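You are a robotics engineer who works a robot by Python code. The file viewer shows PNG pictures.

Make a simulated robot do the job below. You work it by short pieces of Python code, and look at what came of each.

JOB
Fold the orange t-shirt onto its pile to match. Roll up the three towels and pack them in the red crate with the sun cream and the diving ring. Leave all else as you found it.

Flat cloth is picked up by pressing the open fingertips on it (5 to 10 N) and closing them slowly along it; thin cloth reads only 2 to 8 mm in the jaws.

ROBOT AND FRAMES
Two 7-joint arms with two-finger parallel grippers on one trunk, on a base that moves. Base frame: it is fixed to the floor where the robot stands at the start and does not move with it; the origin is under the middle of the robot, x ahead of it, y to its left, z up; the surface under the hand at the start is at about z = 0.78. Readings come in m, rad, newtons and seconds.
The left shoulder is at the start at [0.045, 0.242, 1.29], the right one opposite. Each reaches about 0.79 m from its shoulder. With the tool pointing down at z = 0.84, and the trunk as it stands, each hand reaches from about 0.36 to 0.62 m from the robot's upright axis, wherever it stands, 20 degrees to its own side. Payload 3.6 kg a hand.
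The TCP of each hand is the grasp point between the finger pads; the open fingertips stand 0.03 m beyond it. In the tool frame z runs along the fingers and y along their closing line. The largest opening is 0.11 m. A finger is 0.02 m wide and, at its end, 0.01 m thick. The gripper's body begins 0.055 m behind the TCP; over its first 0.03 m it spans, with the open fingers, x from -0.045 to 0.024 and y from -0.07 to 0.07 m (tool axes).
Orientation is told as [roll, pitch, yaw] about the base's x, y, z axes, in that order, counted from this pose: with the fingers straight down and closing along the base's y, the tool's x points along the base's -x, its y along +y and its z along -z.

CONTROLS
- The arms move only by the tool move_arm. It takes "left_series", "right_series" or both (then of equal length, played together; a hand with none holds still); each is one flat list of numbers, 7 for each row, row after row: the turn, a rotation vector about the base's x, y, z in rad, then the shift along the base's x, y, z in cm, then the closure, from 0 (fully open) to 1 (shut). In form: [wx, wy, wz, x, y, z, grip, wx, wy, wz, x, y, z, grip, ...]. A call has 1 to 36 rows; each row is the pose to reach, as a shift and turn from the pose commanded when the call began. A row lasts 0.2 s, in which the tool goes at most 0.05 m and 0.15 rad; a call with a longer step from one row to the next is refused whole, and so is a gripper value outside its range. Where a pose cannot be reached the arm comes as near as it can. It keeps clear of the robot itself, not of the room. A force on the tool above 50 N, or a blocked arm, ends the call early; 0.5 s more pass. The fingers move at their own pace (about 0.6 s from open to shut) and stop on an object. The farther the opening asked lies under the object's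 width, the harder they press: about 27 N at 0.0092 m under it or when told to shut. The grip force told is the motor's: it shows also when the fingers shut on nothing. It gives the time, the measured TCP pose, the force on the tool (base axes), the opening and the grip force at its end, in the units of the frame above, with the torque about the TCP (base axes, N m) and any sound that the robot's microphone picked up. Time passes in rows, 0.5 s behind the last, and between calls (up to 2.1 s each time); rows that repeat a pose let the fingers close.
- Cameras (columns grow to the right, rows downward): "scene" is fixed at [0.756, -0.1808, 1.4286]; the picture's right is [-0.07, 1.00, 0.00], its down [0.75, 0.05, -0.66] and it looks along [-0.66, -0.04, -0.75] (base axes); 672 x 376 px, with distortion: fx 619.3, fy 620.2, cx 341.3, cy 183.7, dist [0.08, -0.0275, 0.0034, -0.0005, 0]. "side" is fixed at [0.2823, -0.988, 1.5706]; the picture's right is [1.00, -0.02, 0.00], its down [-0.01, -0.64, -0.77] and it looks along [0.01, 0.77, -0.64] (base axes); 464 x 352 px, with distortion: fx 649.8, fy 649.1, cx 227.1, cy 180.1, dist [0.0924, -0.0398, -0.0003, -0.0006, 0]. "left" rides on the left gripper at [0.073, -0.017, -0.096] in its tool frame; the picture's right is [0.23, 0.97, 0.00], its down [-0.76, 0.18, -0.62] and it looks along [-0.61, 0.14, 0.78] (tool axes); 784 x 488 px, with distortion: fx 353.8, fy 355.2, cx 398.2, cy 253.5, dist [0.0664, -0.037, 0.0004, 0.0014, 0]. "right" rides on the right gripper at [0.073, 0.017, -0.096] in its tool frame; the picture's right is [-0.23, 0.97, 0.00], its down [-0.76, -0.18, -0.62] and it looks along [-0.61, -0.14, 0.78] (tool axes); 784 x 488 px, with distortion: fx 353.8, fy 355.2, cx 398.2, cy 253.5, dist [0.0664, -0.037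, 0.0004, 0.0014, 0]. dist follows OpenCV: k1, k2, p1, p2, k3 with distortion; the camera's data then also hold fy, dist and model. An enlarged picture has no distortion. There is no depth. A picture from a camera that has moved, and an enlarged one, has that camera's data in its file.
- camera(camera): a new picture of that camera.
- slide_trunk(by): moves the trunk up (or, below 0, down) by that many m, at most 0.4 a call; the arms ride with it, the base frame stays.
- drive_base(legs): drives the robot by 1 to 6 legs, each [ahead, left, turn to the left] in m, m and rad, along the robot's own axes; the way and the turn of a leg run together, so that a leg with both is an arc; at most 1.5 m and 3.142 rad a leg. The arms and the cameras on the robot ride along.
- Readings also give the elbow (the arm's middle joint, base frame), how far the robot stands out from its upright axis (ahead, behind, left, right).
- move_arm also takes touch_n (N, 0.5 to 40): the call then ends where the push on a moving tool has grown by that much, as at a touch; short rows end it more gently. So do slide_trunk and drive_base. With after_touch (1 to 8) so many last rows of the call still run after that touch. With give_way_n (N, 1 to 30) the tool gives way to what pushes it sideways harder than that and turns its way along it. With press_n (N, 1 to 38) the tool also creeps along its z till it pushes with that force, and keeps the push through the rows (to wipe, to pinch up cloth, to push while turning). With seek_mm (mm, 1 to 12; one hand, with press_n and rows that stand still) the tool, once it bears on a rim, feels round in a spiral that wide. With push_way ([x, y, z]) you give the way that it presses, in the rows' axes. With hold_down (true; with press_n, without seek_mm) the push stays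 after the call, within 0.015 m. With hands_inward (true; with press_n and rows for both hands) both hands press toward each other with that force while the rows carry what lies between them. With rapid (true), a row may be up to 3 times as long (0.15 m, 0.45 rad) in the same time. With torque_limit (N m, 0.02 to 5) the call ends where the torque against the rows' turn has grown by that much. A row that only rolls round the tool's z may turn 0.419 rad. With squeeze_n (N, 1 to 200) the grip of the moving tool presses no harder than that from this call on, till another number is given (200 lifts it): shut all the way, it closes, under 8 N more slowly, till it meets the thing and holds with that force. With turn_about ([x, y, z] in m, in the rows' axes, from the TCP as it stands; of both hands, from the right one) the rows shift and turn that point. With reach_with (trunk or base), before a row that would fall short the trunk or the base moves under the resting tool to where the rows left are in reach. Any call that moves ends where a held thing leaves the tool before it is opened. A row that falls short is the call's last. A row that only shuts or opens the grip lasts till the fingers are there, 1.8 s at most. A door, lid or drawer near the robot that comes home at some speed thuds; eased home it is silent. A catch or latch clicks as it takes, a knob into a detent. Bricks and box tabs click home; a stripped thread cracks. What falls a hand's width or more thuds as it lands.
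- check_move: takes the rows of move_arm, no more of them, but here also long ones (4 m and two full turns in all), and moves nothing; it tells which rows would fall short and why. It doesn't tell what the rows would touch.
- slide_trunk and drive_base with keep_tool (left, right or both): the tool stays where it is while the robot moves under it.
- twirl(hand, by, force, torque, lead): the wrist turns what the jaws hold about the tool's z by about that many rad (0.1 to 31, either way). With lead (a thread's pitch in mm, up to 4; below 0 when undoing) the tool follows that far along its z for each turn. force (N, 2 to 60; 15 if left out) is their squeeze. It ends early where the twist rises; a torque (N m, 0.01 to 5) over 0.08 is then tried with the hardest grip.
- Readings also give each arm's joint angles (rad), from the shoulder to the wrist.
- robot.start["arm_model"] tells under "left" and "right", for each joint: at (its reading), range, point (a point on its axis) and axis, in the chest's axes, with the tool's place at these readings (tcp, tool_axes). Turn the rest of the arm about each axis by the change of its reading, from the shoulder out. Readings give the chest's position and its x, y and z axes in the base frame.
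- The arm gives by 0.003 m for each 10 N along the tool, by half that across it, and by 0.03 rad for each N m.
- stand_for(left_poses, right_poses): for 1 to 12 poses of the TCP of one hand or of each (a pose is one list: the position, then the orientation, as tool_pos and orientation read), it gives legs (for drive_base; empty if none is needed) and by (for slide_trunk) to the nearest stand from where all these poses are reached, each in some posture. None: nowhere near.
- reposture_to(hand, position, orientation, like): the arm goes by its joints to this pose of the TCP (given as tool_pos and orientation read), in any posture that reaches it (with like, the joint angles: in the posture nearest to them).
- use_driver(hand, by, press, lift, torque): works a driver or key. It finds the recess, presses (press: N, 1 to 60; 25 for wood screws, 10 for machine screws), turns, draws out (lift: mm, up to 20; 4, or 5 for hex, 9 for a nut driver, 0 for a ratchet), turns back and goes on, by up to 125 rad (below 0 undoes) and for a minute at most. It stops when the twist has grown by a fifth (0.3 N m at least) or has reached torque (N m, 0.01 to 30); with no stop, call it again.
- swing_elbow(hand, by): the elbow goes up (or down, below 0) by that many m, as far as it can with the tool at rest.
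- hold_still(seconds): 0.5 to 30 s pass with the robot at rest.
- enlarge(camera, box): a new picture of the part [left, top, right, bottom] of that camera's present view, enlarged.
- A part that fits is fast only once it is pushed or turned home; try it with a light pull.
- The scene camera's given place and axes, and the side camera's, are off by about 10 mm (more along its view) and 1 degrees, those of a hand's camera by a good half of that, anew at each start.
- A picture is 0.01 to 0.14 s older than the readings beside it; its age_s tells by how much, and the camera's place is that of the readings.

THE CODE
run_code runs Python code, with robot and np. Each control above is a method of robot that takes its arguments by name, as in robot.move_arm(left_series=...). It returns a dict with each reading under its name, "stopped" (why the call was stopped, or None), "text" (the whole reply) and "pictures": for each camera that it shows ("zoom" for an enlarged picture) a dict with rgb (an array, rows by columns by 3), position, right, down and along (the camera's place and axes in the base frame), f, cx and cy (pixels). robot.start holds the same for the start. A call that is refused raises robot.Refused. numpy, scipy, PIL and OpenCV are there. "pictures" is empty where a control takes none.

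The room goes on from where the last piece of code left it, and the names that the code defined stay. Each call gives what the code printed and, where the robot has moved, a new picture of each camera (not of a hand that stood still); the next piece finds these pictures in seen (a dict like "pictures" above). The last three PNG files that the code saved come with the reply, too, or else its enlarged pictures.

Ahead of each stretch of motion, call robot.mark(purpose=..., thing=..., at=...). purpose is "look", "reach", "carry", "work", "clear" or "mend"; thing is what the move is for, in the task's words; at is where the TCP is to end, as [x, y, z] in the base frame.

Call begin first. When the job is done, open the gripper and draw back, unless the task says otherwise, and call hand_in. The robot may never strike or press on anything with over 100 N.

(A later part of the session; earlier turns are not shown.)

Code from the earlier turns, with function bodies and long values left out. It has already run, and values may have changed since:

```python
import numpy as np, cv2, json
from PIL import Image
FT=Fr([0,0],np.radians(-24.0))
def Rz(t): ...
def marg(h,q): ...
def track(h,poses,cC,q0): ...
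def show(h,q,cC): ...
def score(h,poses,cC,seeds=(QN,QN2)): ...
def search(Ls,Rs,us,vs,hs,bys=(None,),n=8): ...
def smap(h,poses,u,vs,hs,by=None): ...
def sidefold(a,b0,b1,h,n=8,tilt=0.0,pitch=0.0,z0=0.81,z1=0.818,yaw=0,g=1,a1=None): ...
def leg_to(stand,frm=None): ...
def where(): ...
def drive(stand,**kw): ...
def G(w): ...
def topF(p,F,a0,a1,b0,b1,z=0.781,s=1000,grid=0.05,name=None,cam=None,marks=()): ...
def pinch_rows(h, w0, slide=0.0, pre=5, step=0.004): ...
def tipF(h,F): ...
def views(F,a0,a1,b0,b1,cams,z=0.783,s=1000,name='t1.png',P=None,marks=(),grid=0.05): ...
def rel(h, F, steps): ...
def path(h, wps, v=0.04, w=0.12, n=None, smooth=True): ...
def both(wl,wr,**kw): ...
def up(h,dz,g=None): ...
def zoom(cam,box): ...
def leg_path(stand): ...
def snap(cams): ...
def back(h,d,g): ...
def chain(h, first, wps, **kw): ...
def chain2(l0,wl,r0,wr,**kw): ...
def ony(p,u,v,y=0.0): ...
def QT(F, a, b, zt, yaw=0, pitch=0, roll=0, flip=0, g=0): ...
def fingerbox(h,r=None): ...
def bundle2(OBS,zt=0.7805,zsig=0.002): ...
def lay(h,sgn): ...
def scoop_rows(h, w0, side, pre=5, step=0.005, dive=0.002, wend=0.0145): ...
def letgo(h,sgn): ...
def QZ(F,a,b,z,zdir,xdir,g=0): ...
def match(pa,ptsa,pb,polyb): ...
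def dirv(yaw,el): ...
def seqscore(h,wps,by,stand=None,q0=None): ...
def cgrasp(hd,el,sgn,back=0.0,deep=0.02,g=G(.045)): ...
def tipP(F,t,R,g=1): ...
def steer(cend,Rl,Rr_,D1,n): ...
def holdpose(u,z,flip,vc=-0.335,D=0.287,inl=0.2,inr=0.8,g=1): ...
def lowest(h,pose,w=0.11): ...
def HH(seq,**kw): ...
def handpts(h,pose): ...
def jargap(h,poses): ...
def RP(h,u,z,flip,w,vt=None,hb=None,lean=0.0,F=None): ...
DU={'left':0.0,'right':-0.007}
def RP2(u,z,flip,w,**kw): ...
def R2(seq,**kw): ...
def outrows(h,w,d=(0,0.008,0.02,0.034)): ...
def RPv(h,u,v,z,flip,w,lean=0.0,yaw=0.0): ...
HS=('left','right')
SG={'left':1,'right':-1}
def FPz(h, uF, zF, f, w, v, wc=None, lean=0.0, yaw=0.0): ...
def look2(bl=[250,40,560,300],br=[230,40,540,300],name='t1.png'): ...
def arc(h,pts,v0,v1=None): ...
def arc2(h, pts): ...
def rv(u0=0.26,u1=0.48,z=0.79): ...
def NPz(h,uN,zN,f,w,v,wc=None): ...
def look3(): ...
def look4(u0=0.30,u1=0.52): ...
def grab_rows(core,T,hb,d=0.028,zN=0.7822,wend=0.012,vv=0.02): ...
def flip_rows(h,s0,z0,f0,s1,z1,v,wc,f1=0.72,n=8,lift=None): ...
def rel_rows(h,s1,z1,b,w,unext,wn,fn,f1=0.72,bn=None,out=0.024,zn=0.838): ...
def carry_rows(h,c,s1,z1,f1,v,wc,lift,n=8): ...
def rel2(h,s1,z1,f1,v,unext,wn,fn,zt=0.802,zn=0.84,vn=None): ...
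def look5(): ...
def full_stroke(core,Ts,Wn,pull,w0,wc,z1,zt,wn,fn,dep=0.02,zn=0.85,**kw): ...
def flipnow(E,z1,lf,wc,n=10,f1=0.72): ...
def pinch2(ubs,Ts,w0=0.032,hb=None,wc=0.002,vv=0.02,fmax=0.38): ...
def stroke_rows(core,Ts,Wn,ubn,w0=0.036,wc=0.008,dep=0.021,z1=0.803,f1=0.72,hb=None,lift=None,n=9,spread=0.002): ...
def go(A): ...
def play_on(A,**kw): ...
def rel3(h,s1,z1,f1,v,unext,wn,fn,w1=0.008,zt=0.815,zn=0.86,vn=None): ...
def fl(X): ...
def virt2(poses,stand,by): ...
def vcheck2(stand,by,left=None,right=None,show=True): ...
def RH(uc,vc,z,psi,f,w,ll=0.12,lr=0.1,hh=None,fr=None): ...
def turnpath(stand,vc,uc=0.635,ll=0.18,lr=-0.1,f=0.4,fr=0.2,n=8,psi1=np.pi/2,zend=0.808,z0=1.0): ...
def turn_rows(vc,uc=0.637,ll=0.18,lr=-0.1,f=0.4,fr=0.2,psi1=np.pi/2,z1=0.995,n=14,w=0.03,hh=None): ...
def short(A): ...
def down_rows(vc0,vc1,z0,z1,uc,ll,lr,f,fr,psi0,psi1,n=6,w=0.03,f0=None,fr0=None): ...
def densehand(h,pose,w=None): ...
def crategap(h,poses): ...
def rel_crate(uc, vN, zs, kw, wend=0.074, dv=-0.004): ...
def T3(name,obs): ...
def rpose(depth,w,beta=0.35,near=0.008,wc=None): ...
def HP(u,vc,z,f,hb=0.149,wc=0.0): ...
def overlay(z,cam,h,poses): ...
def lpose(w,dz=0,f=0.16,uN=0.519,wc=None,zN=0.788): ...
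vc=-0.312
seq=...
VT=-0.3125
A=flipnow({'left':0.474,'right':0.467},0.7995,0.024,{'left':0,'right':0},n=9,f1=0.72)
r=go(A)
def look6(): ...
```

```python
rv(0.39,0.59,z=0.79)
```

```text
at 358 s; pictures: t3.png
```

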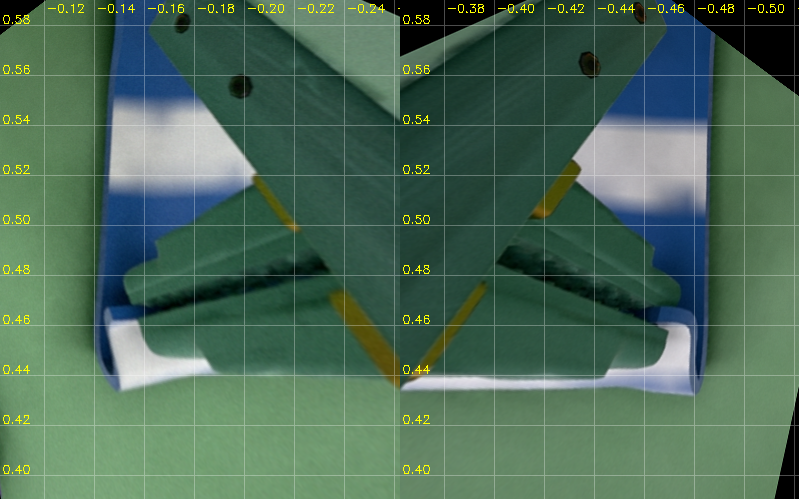

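```python
E={'left':0.483,'right':0.476};A={}
for h in HS:
    v=VT+SG[h]*0.1535
    A[h]=[RPv(h,E[h],v,0.798,0.72,0)]+rel2(h,E[h],0.797,0.72,v,E[h]-0.03,0.032,-0.15,zt=0.798,zn=0.835,vn=VT+SG[h]*0.151)
r=go(A)
def look7(u0=0.38,u1=0.62):
    look2([230,10,580,260],[210,10,560,260]);rv(u0,u1)
    a=zoom('scene',[0,110,320,330]);Image.fromarray(a['rgb']).save('t2.png')
if r: look7()
```

```text
every row is in reach
t 360.8 stopped: None
  left [0.3441, -0.33, 0.8647] [0.154, 0.005, -1.985] F [-0.8, -0.3, -0.1] open 0.032 g 0.1 elb [0.3652, -0.0361, 1.087]
  right [0.2145, -0.6027, 0.8652] [-0.155, 0.002, 1.145] F [-0.1, -0.2, -0.3] open 0.0323 g 0.1 elb [0.0461, -0.8329, 1.12]
  base [-0.119, -0.3152, -0.421] chest [-0.0472, -0.3445, 1.131] [0.8929, -0.4006, -0.2058] trunk [-0.241, 0.522]
  > left joints allow a turn about the tool's z of: [3.491, -2.618]
  > right joints allow a turn about the tool's z of: [0.698, -6.109]
at 361 s; pictures: scene, right, left, side, t1.png, t3.png, t2.png
```

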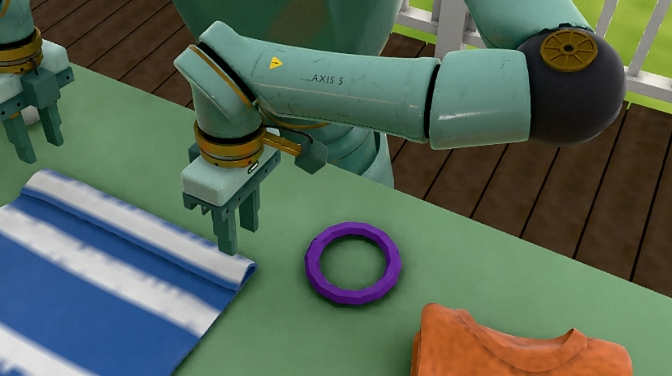

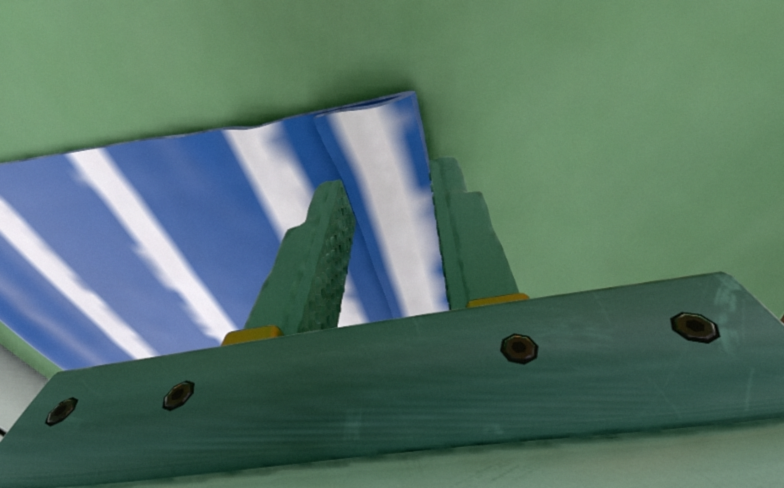

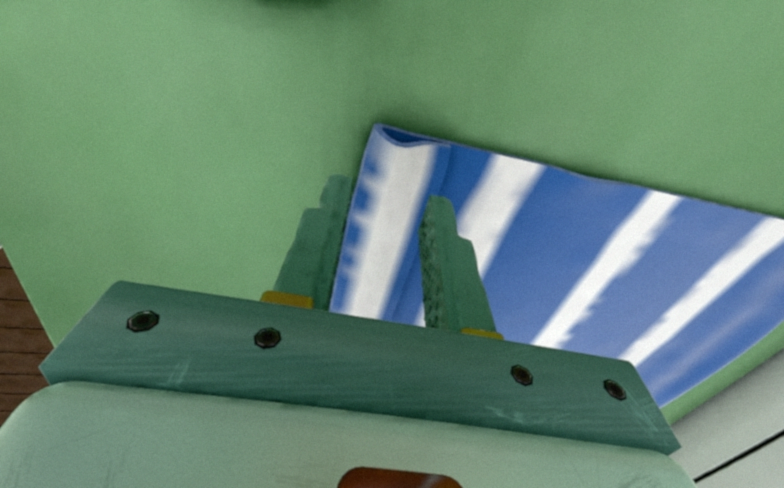

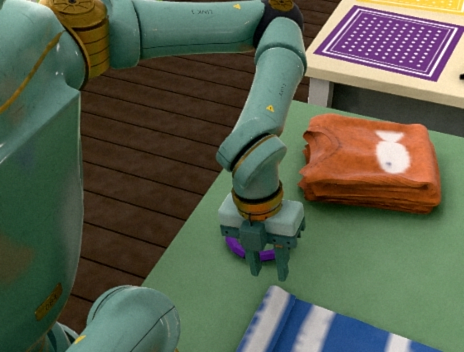

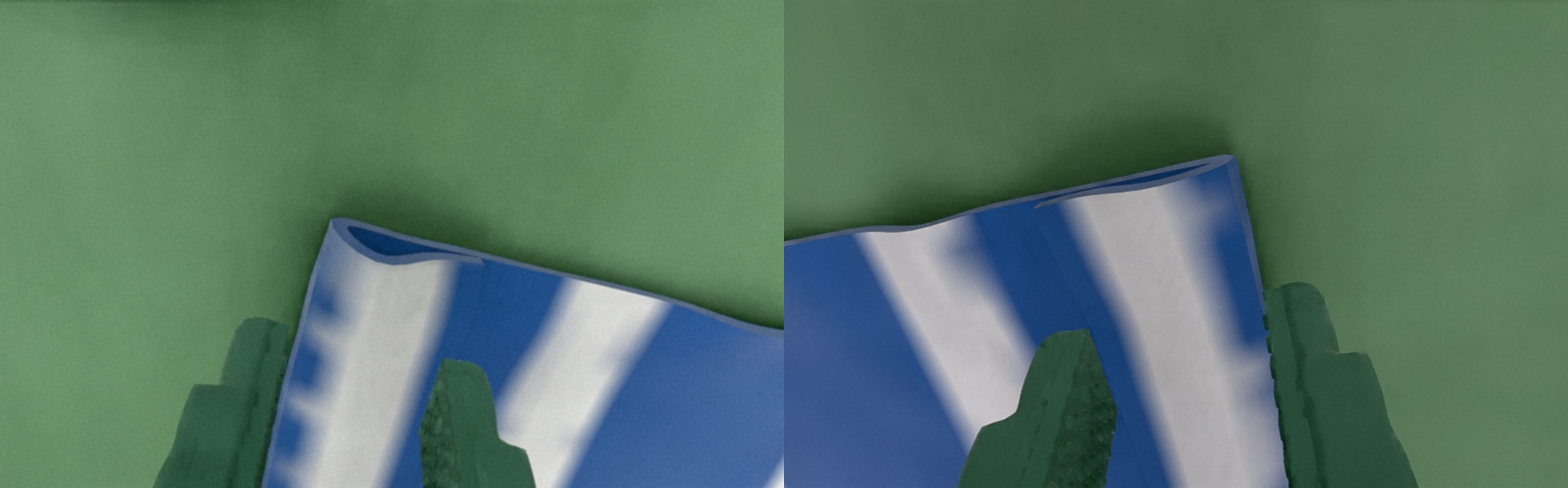

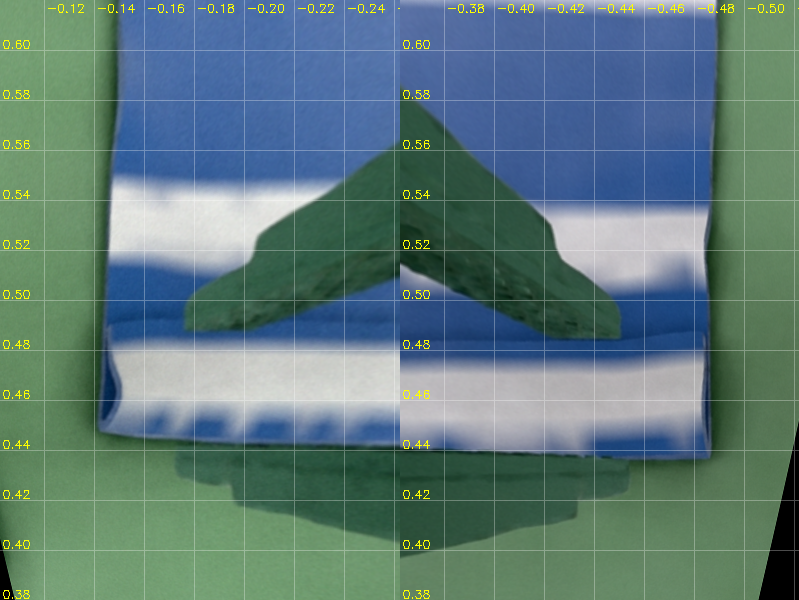

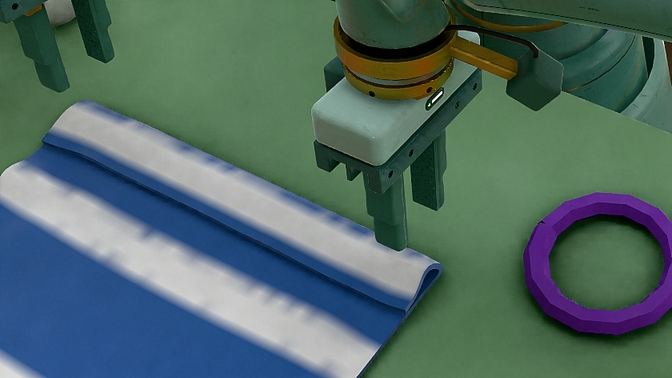

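```python
VT=-0.3145;HB=0.151
core={'left':(0.446,0.491),'right':(0.437,0.487)}
def full2(core,Ts,Wn,pull,w0,wc,z1,zt,wn,fn,dep=0.02,zn=0.845,f1=0.72,back=0.010,**kw):
    A,E=stroke_rows(core,Ts,Wn,{h:core[h][1]-pull for h in HS} if pull else None,w0=w0,wc=wc,z1=z1,dep=dep,f1=f1,**kw);B={}
    for h in HS:
        a=(h,E[h],z1,f1,VT+SG[h]*(HB+0.002),core[h][1]-pull+back,wn,fn)
        B[h]=rel2(*a,zt=zt,zn=zn,vn=VT+SG[h]*HB) if f1>0.6 else rel3(*a,w1=max(wc,0.006),zt=zt,zn=zn,vn=VT+SG[h]*HB)
    return A,B,E
A,B,E=full2(core,{'left':0.0075,'right':0.0075},{'left':0.048,'right':0.047},0.042,0.032,0.002,0.800,0.801,0.034,-0.18,lift=0.021,zn=0.84)
print(E)
r=go({h:A[h]+B[h] for h in HS})
if r: look7()
```

```text
{'left': 0.477, 'right': 0.472}
every row is in reach
t 367.5 stopped: None
  left [0.3483, -0.3333, 0.8692] [0.178, -0.002, -1.993] F [-0.3, -0.2, -0.3] open 0.0326 g 0.1 elb [0.3661, -0.037, 1.096]
  right [0.2221, -0.6086, 0.8693] [-0.185, -0.005, 1.152] F [-0.3, 0.1, -0.1] open 0.0322 g 0.0 elb [0.044, -0.8341, 1.129]
  base [-0.119, -0.3152, -0.421] chest [-0.047, -0.3446, 1.1305] [0.8927, -0.4005, -0.2065] trunk [-0.241, 0.522]
  > left joints allow a turn about the tool's z of: [3.491, -2.618]
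  > right joints allow a turn about the tool's z of: [0.698, -6.109]
at 368 s; pictures: scene, right, left, side, t1.png, t3.png, t2.png
```

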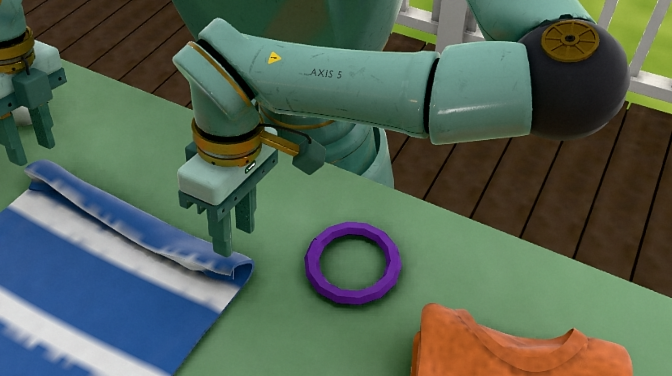

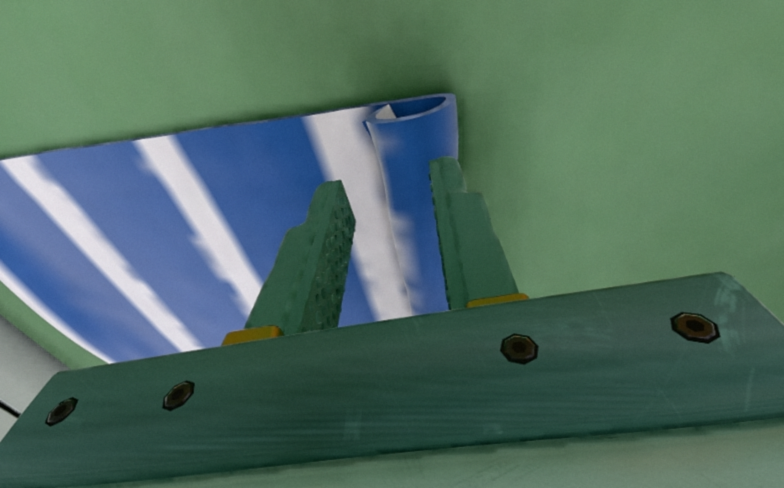

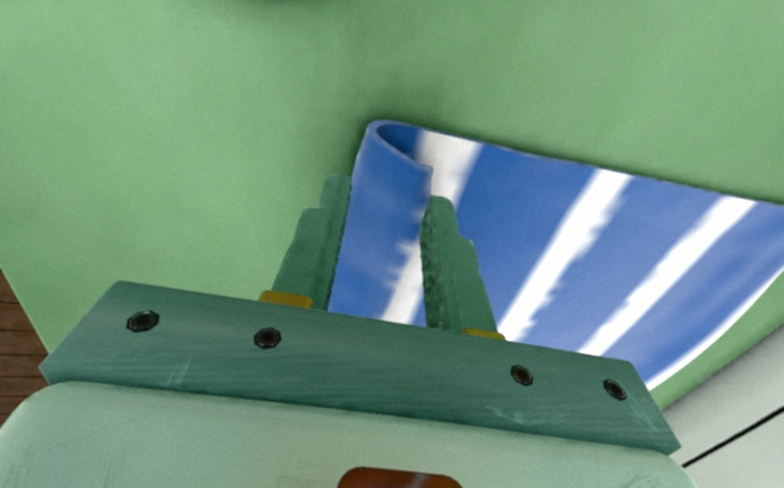

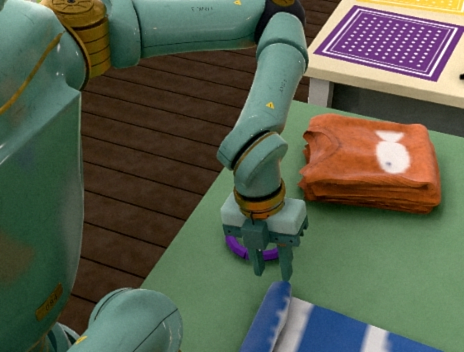

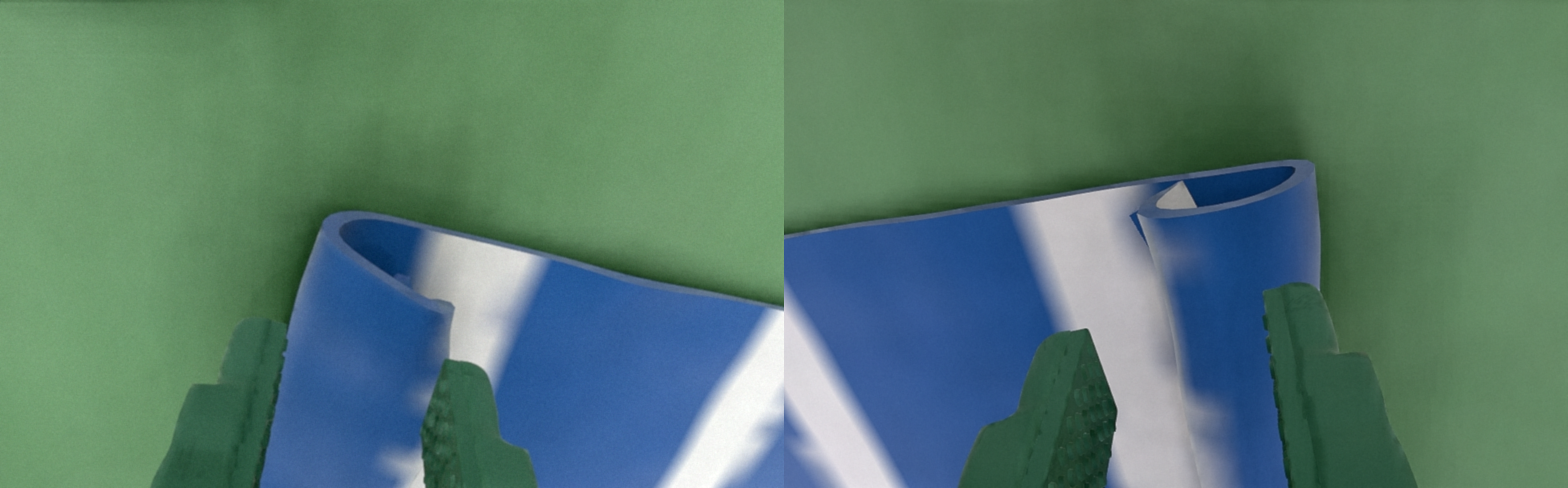

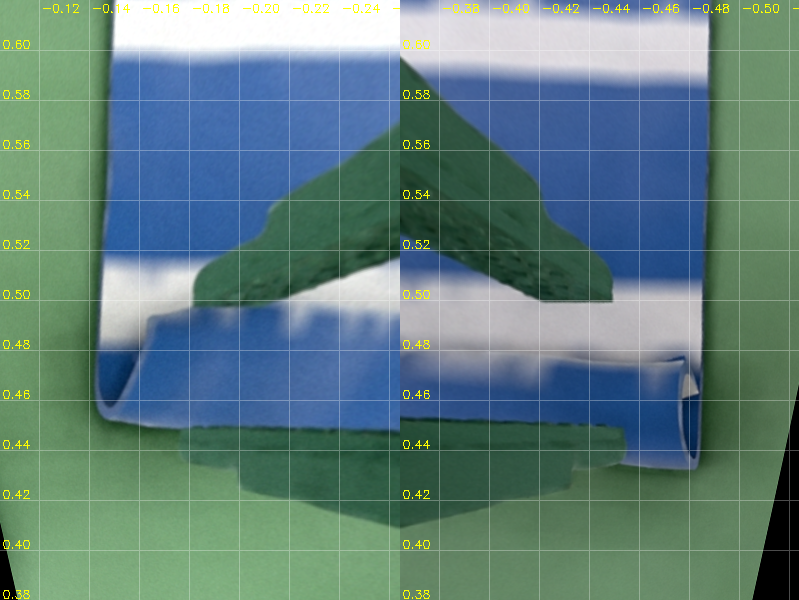

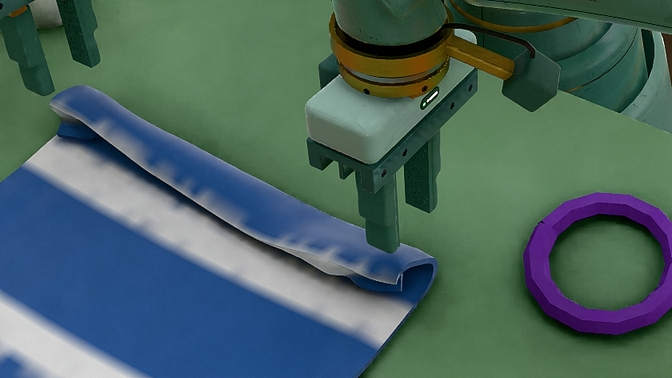

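```python
Image.fromarray(np.hstack([zoom('left',[350,105,470,200])['rgb'],zoom('right',[350,75,470,165])['rgb']])).save('t1.png')
Image.fromarray(np.hstack([zoom('scene',[170,225,270,305])['rgb'],zoom('scene',[10,150,120,230])['rgb']])).save('t2.png')
Image.fromarray(zoom('side',[235,270,325,352])['rgb']).save('t3.png')
```

```text
at 368 s; pictures: t1.png, t2.png, t3.png
```

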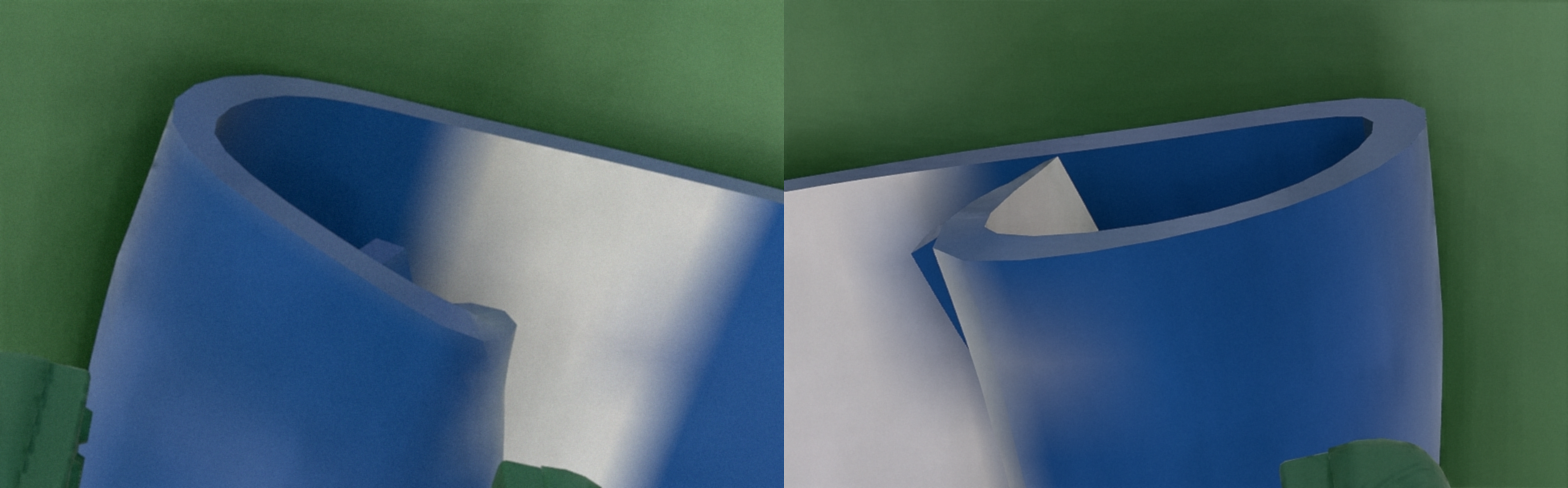

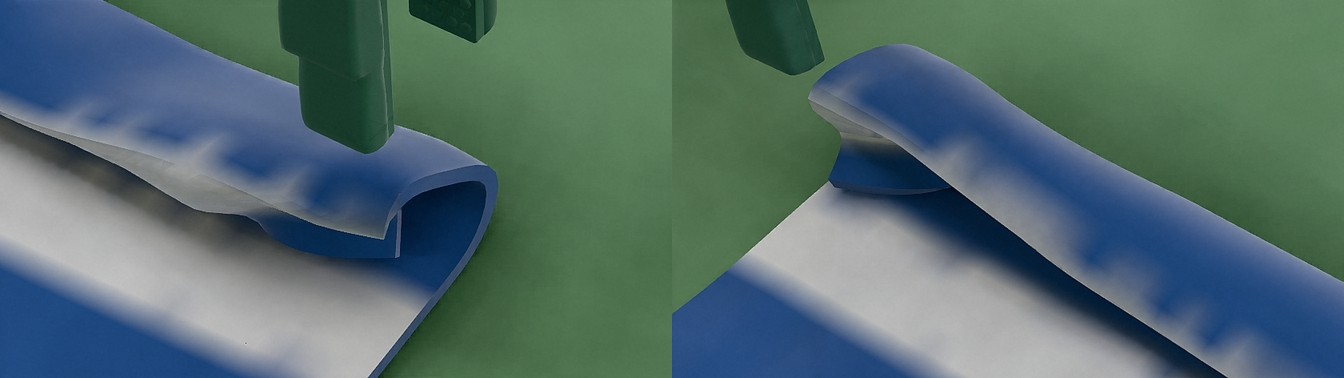

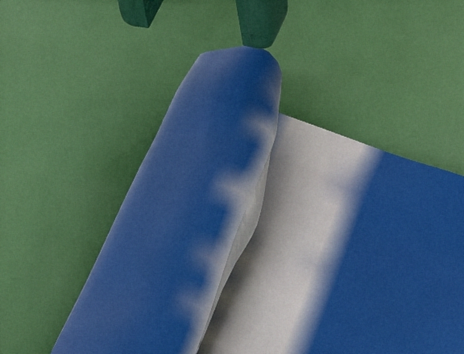

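```python
VT=-0.3145;HB=0.148
core={'left':(0.446,0.498),'right':(0.430,0.482)}
A,B,E=full2(core,{'left':0.009,'right':0.009},{'left':0.062,'right':0.066},0.04,0.030,0.003,0.802,0.804,0.036,-0.22,lift=0.026,zn=0.845,n=10)
print(E)
r=go(A)
if r: look6()
```

```text
{'left': 0.5, 'right': 0.488}
every row is in reach
t 373.2 stopped: None
  left [0.4073, -0.3618, 0.8254] [-0.721, 0.003, -1.988] F [0.4, -2.6, 1.3] open 0.0032 g 27.1 elb [0.372, -0.186, 1.0646]
  right [0.2744, -0.6304, 0.824] [0.728, 0.002, 1.162] F [-1.2, 1.4, -0.4] open 0.0053 g 7.0 elb [0.1321, -0.7398, 1.0809]
  base [-0.119, -0.3152, -0.421] chest [-0.0473, -0.3445, 1.1309] [0.8928, -0.4006, -0.206] trunk [-0.241, 0.522]
  > left joints allow a turn about the tool's z of: [3.316, -3.142]
  > right joints allow a turn about the tool's z of: [1.396, -4.538]
at 373 s; pictures: scene, right, left, side, t1.png, t2.png
```

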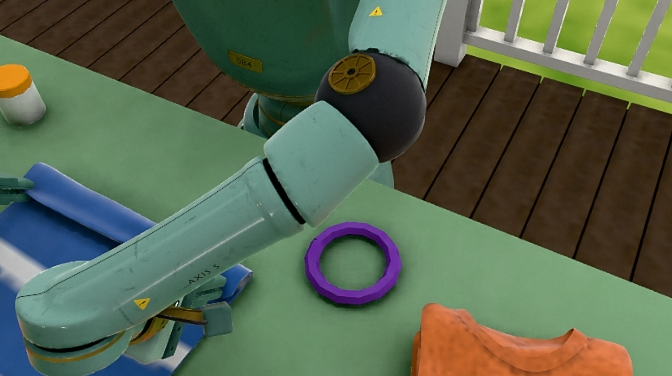

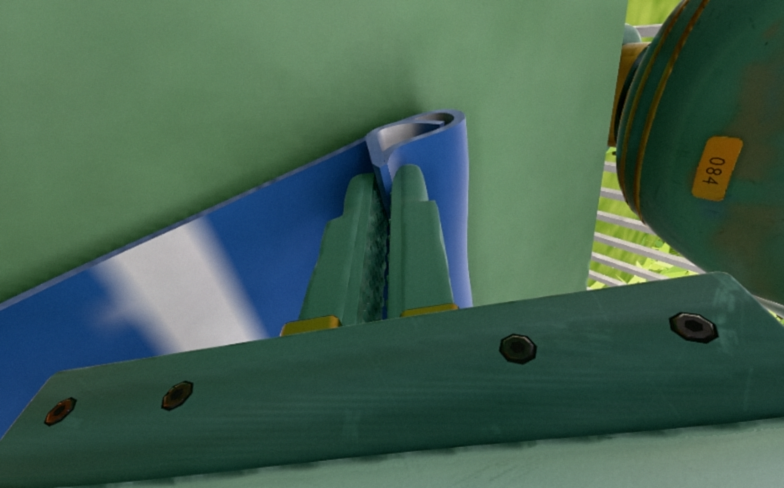

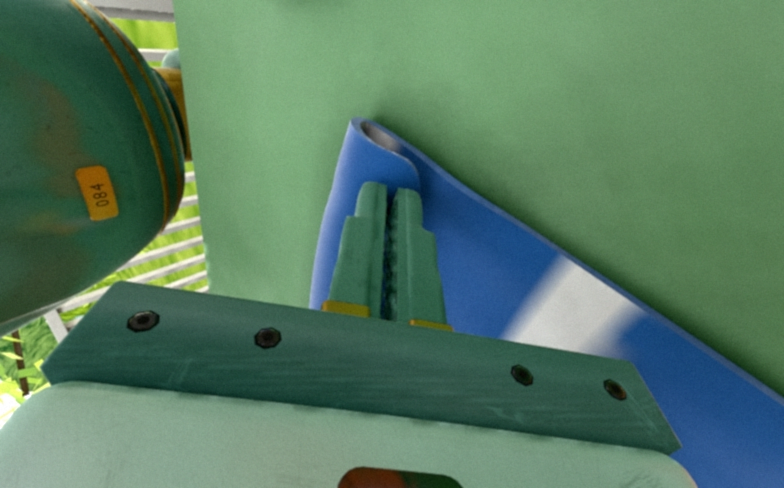

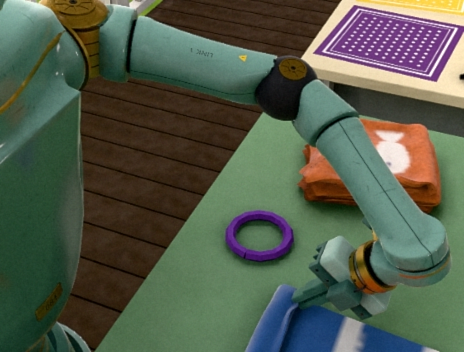

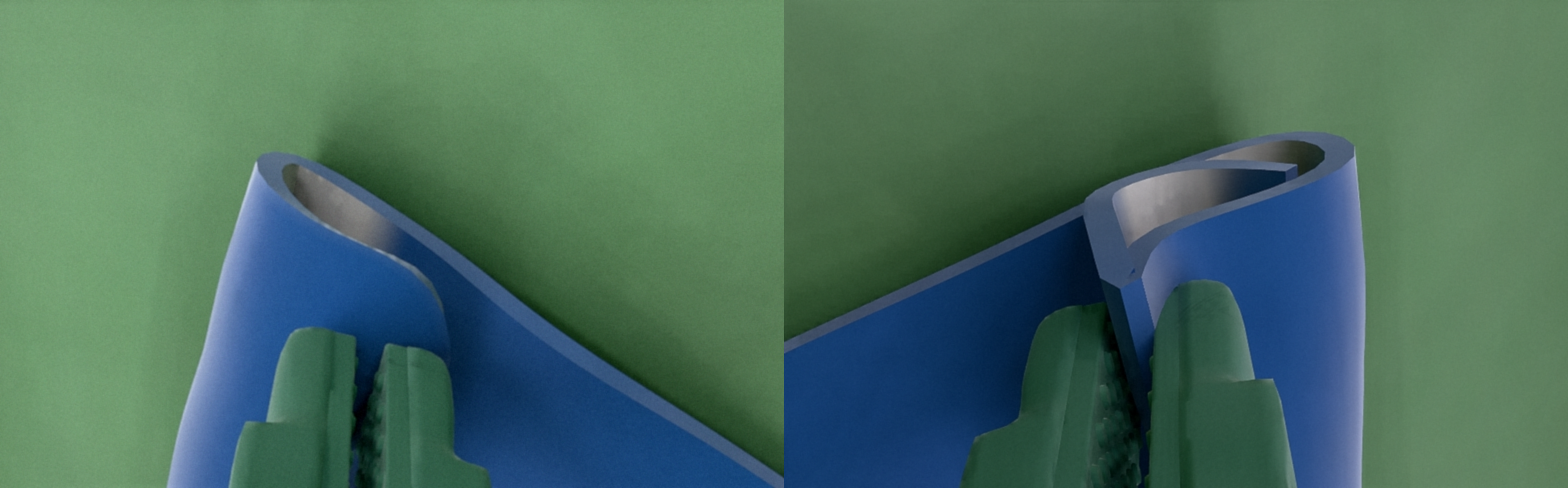

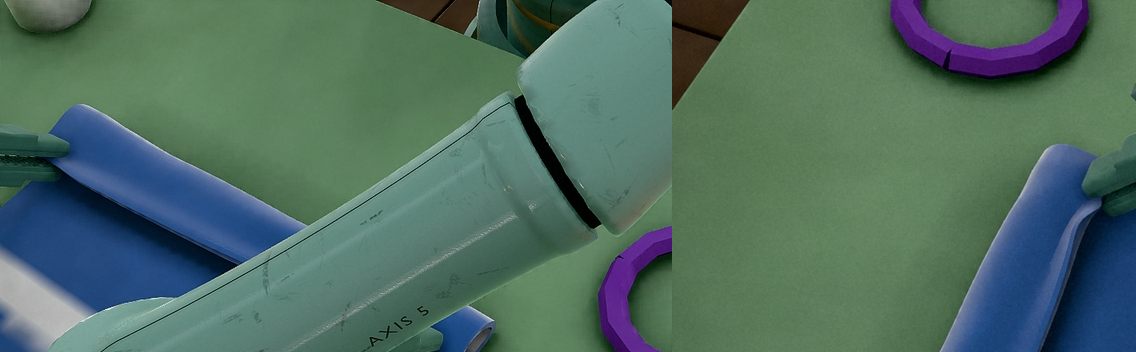

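```python
r=go(B)
if r: look7()
```

```text
every row is in reach
t 375.3 stopped: None
  left [0.3538, -0.3395, 0.8735] [0.225, 0.002, -1.993] F [-0.3, 0.4, -0.3] open 0.0363 g 0.0 elb [0.3678, -0.0421, 1.102]
  right [0.2197, -0.6048, 0.8748] [-0.223, -0.001, 1.147] F [-0.1, 0.0, -0.6] open 0.0363 g 0.0 elb [0.048, -0.8311, 1.1409]
  base [-0.119, -0.3152, -0.421] chest [-0.0471, -0.3443, 1.1313] [0.8929, -0.4006, -0.2055] trunk [-0.241, 0.522]
  > left joints allow a turn about the tool's z of: [3.491, -2.618]
  > right joints allow a turn about the tool's z of: [0.698, -6.283]
at 375 s; pictures: scene, right, left, side, t1.png, t3.png, t2.png
```

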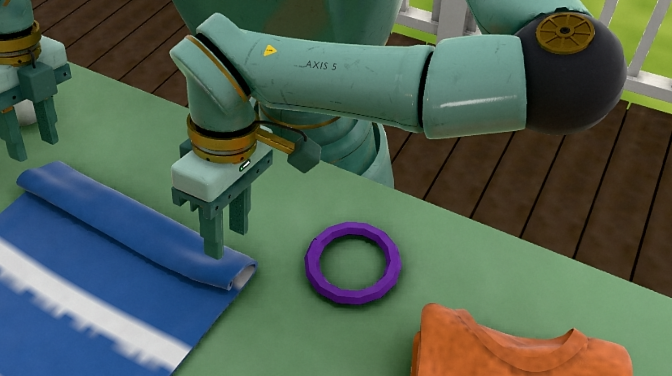

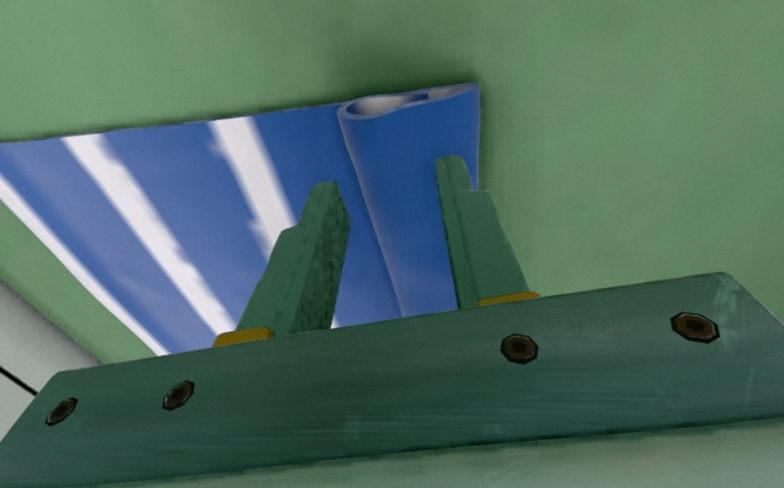

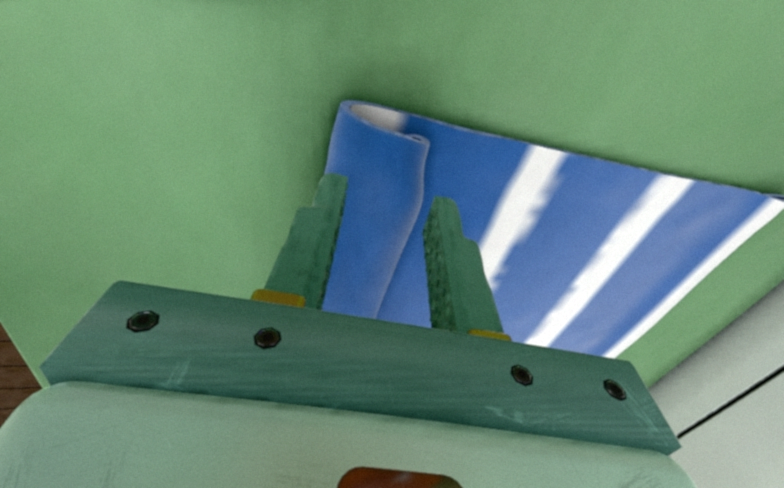

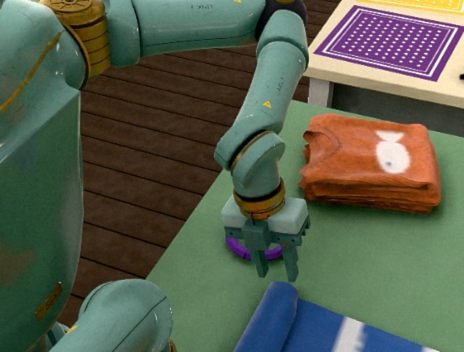

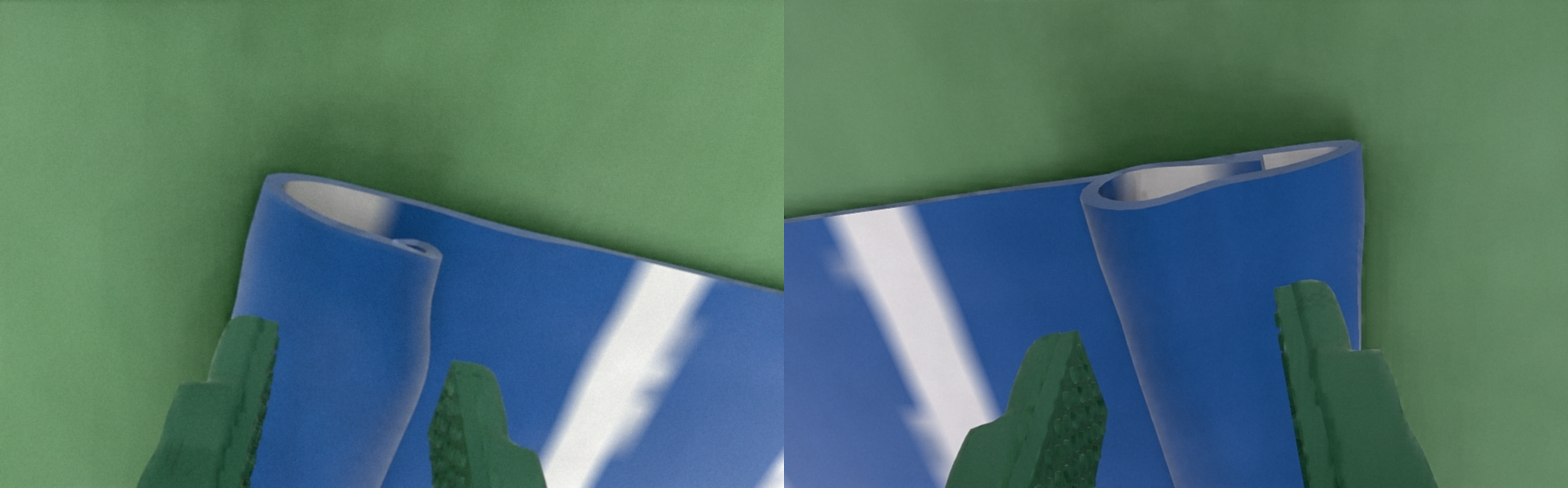

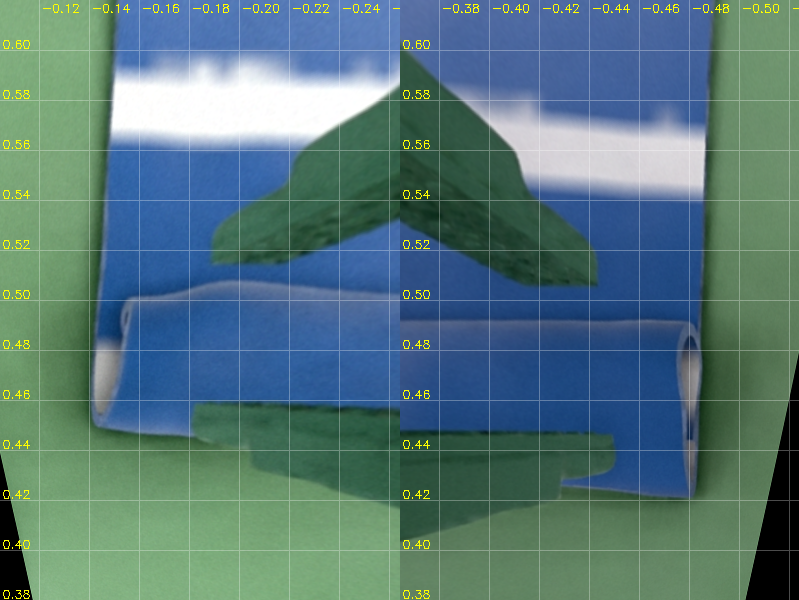

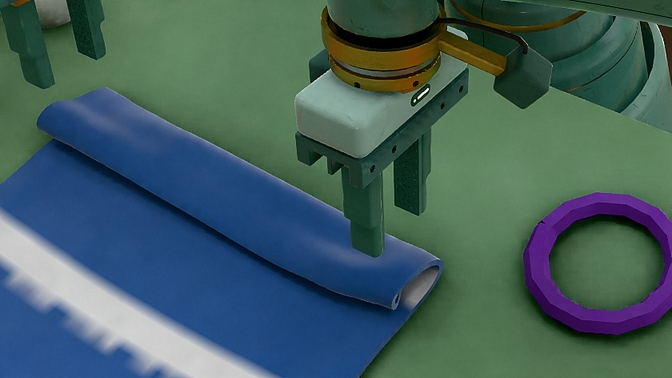

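```python
def full2(core,Ts,Wn,pull,w0,wc,z1,zt,wn,fn,dep=0.02,zn=0.845,f1=0.72,back=0.010,**kw):
    pull=pull if isinstance(pull,dict) else {h:pull for h in HS}
    A,E=stroke_rows(core,Ts,Wn,{h:core[h][1]-pull[h] for h in HS},w0=w0,wc=wc,z1=z1,dep=dep,f1=f1,**kw);B={}
    for h in HS:
        a=(h,E[h],z1,f1,VT+SG[h]*(HB+0.002),core[h][1]-pull[h]+back,wn,fn)
        B[h]=rel2(*a,zt=zt,zn=zn,vn=VT+SG[h]*HB) if f1>0.6 else rel3(*a,w1=max(wc,0.006),zt=zt,zn=zn,vn=VT+SG[h]*HB)
    return A,B,E
VT=-0.3155;HB=0.149
core={'left':(0.446,0.505),'right':(0.422,0.491)}
A,B,E=full2(core,{'left':0.009,'right':0.0085},{'left':0.071,'right':0.076},{'left':0.048,'right':0.034},0.032,0.003,0.803,0.805,0.036,-0.22,lift=0.027,zn=0.846,n=10,f1=0.68)
print(E)
r=go(A)
if r: look6()
```

```text
{'left': 0.508, 'right': 0.5129999999999999}
every row is in reach
t 381.1 stopped: None
  left [0.4147, -0.3646, 0.8267] [-0.684, -0.002, -1.988] F [0.3, -2.2, 0.8] open 0.0069 g 12.6 elb [0.3718, -0.1869, 1.0689]
  right [0.295, -0.6422, 0.8267] [0.677, -0.005, 1.15] F [-1.2, 1.4, -0.4] open 0.0045 g 4.2 elb [0.1389, -0.7301, 1.0849]
  base [-0.119, -0.3152, -0.421] chest [-0.0473, -0.3443, 1.1312] [0.8929, -0.4006, -0.2055] trunk [-0.241, 0.522]
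  > left joints allow a turn about the tool's z of: [3.316, -3.142]
  > right joints allow a turn about the tool's z of: [1.571, -4.363]
at 381 s; pictures: scene, right, left, side, t1.png, t2.png
```

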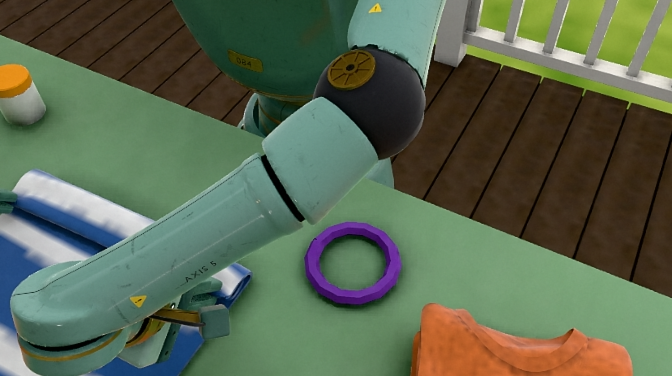

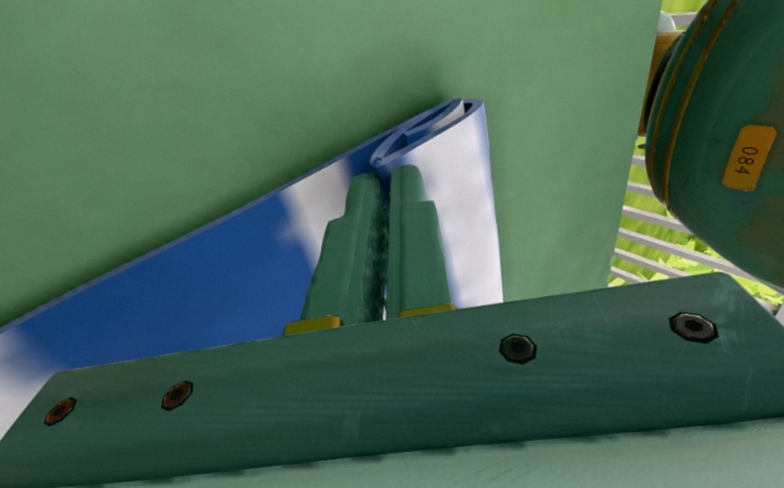

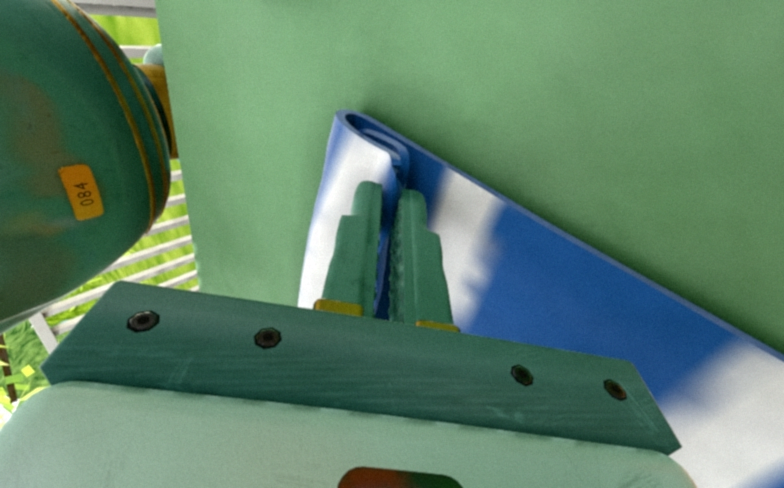

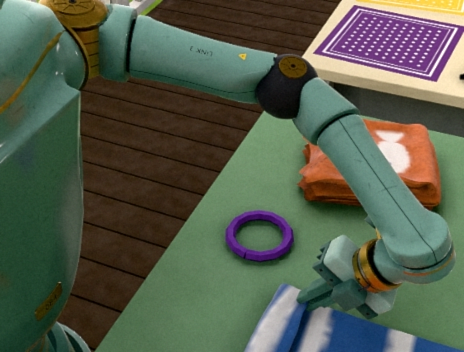

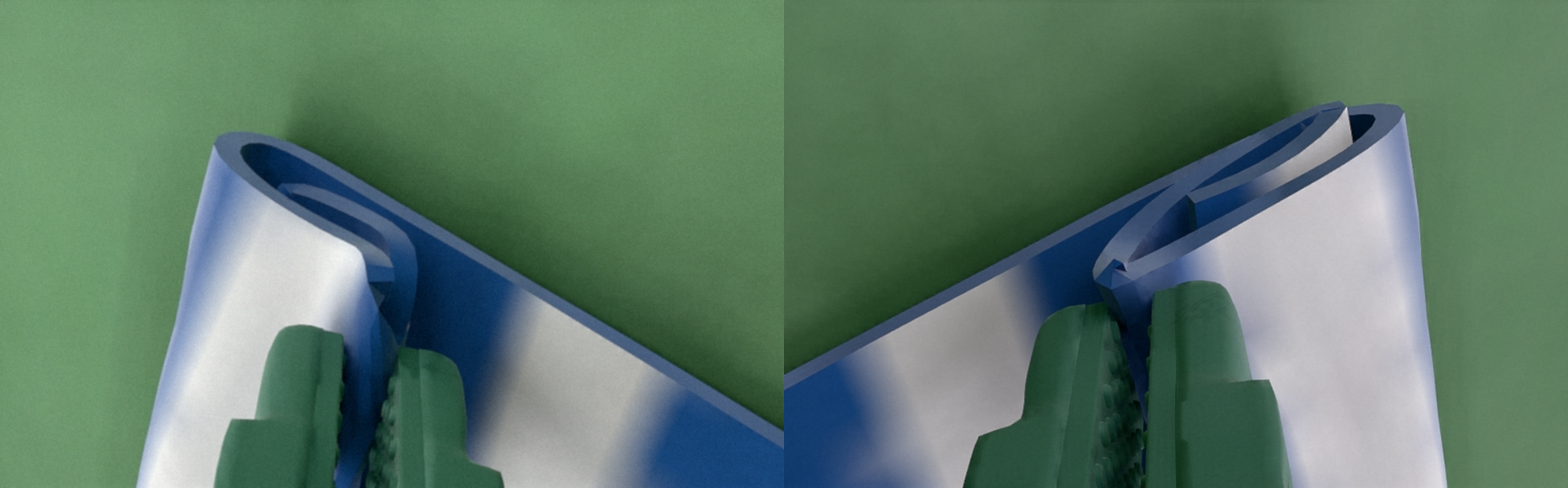

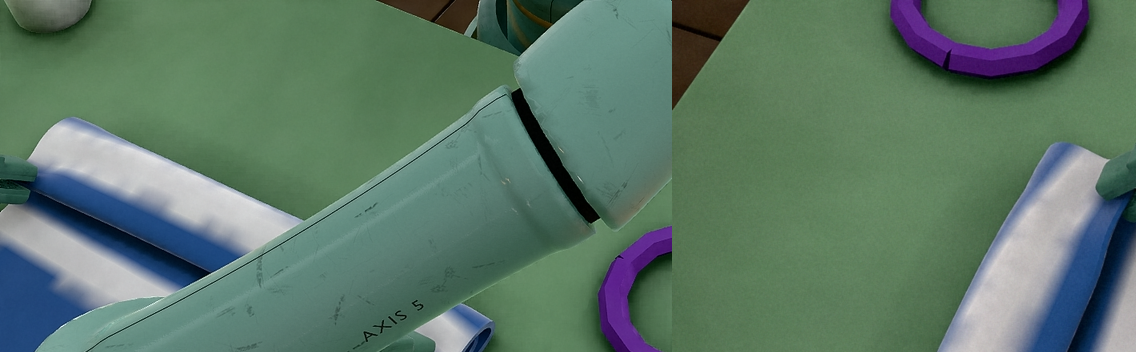

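```python
r=go(B)
if r: look7()
```

```text
every row is in reach
t 383.5 stopped: None
  left [0.3529, -0.3398, 0.875] [0.222, 0.005, -1.988] F [-0.7, -0.2, -0.5] open 0.037 g 0.0 elb [0.3688, -0.044, 1.109]
  right [0.2323, -0.6113, 0.8753] [-0.215, 0.002, 1.15] F [0.0, 0.2, 0.0] open 0.0355 g 0.1 elb [0.051, -0.8281, 1.15]
  base [-0.119, -0.3152, -0.421] chest [-0.0472, -0.3441, 1.1311] [0.8929, -0.4006, -0.2055] trunk [-0.241, 0.522]
  > left joints allow a turn about the tool's z of: [3.491, -2.618]
  > right joints allow a turn about the tool's z of: [0.698, -6.109]
at 384 s; pictures: scene, right, left, side, t1.png, t3.png, t2.png
```

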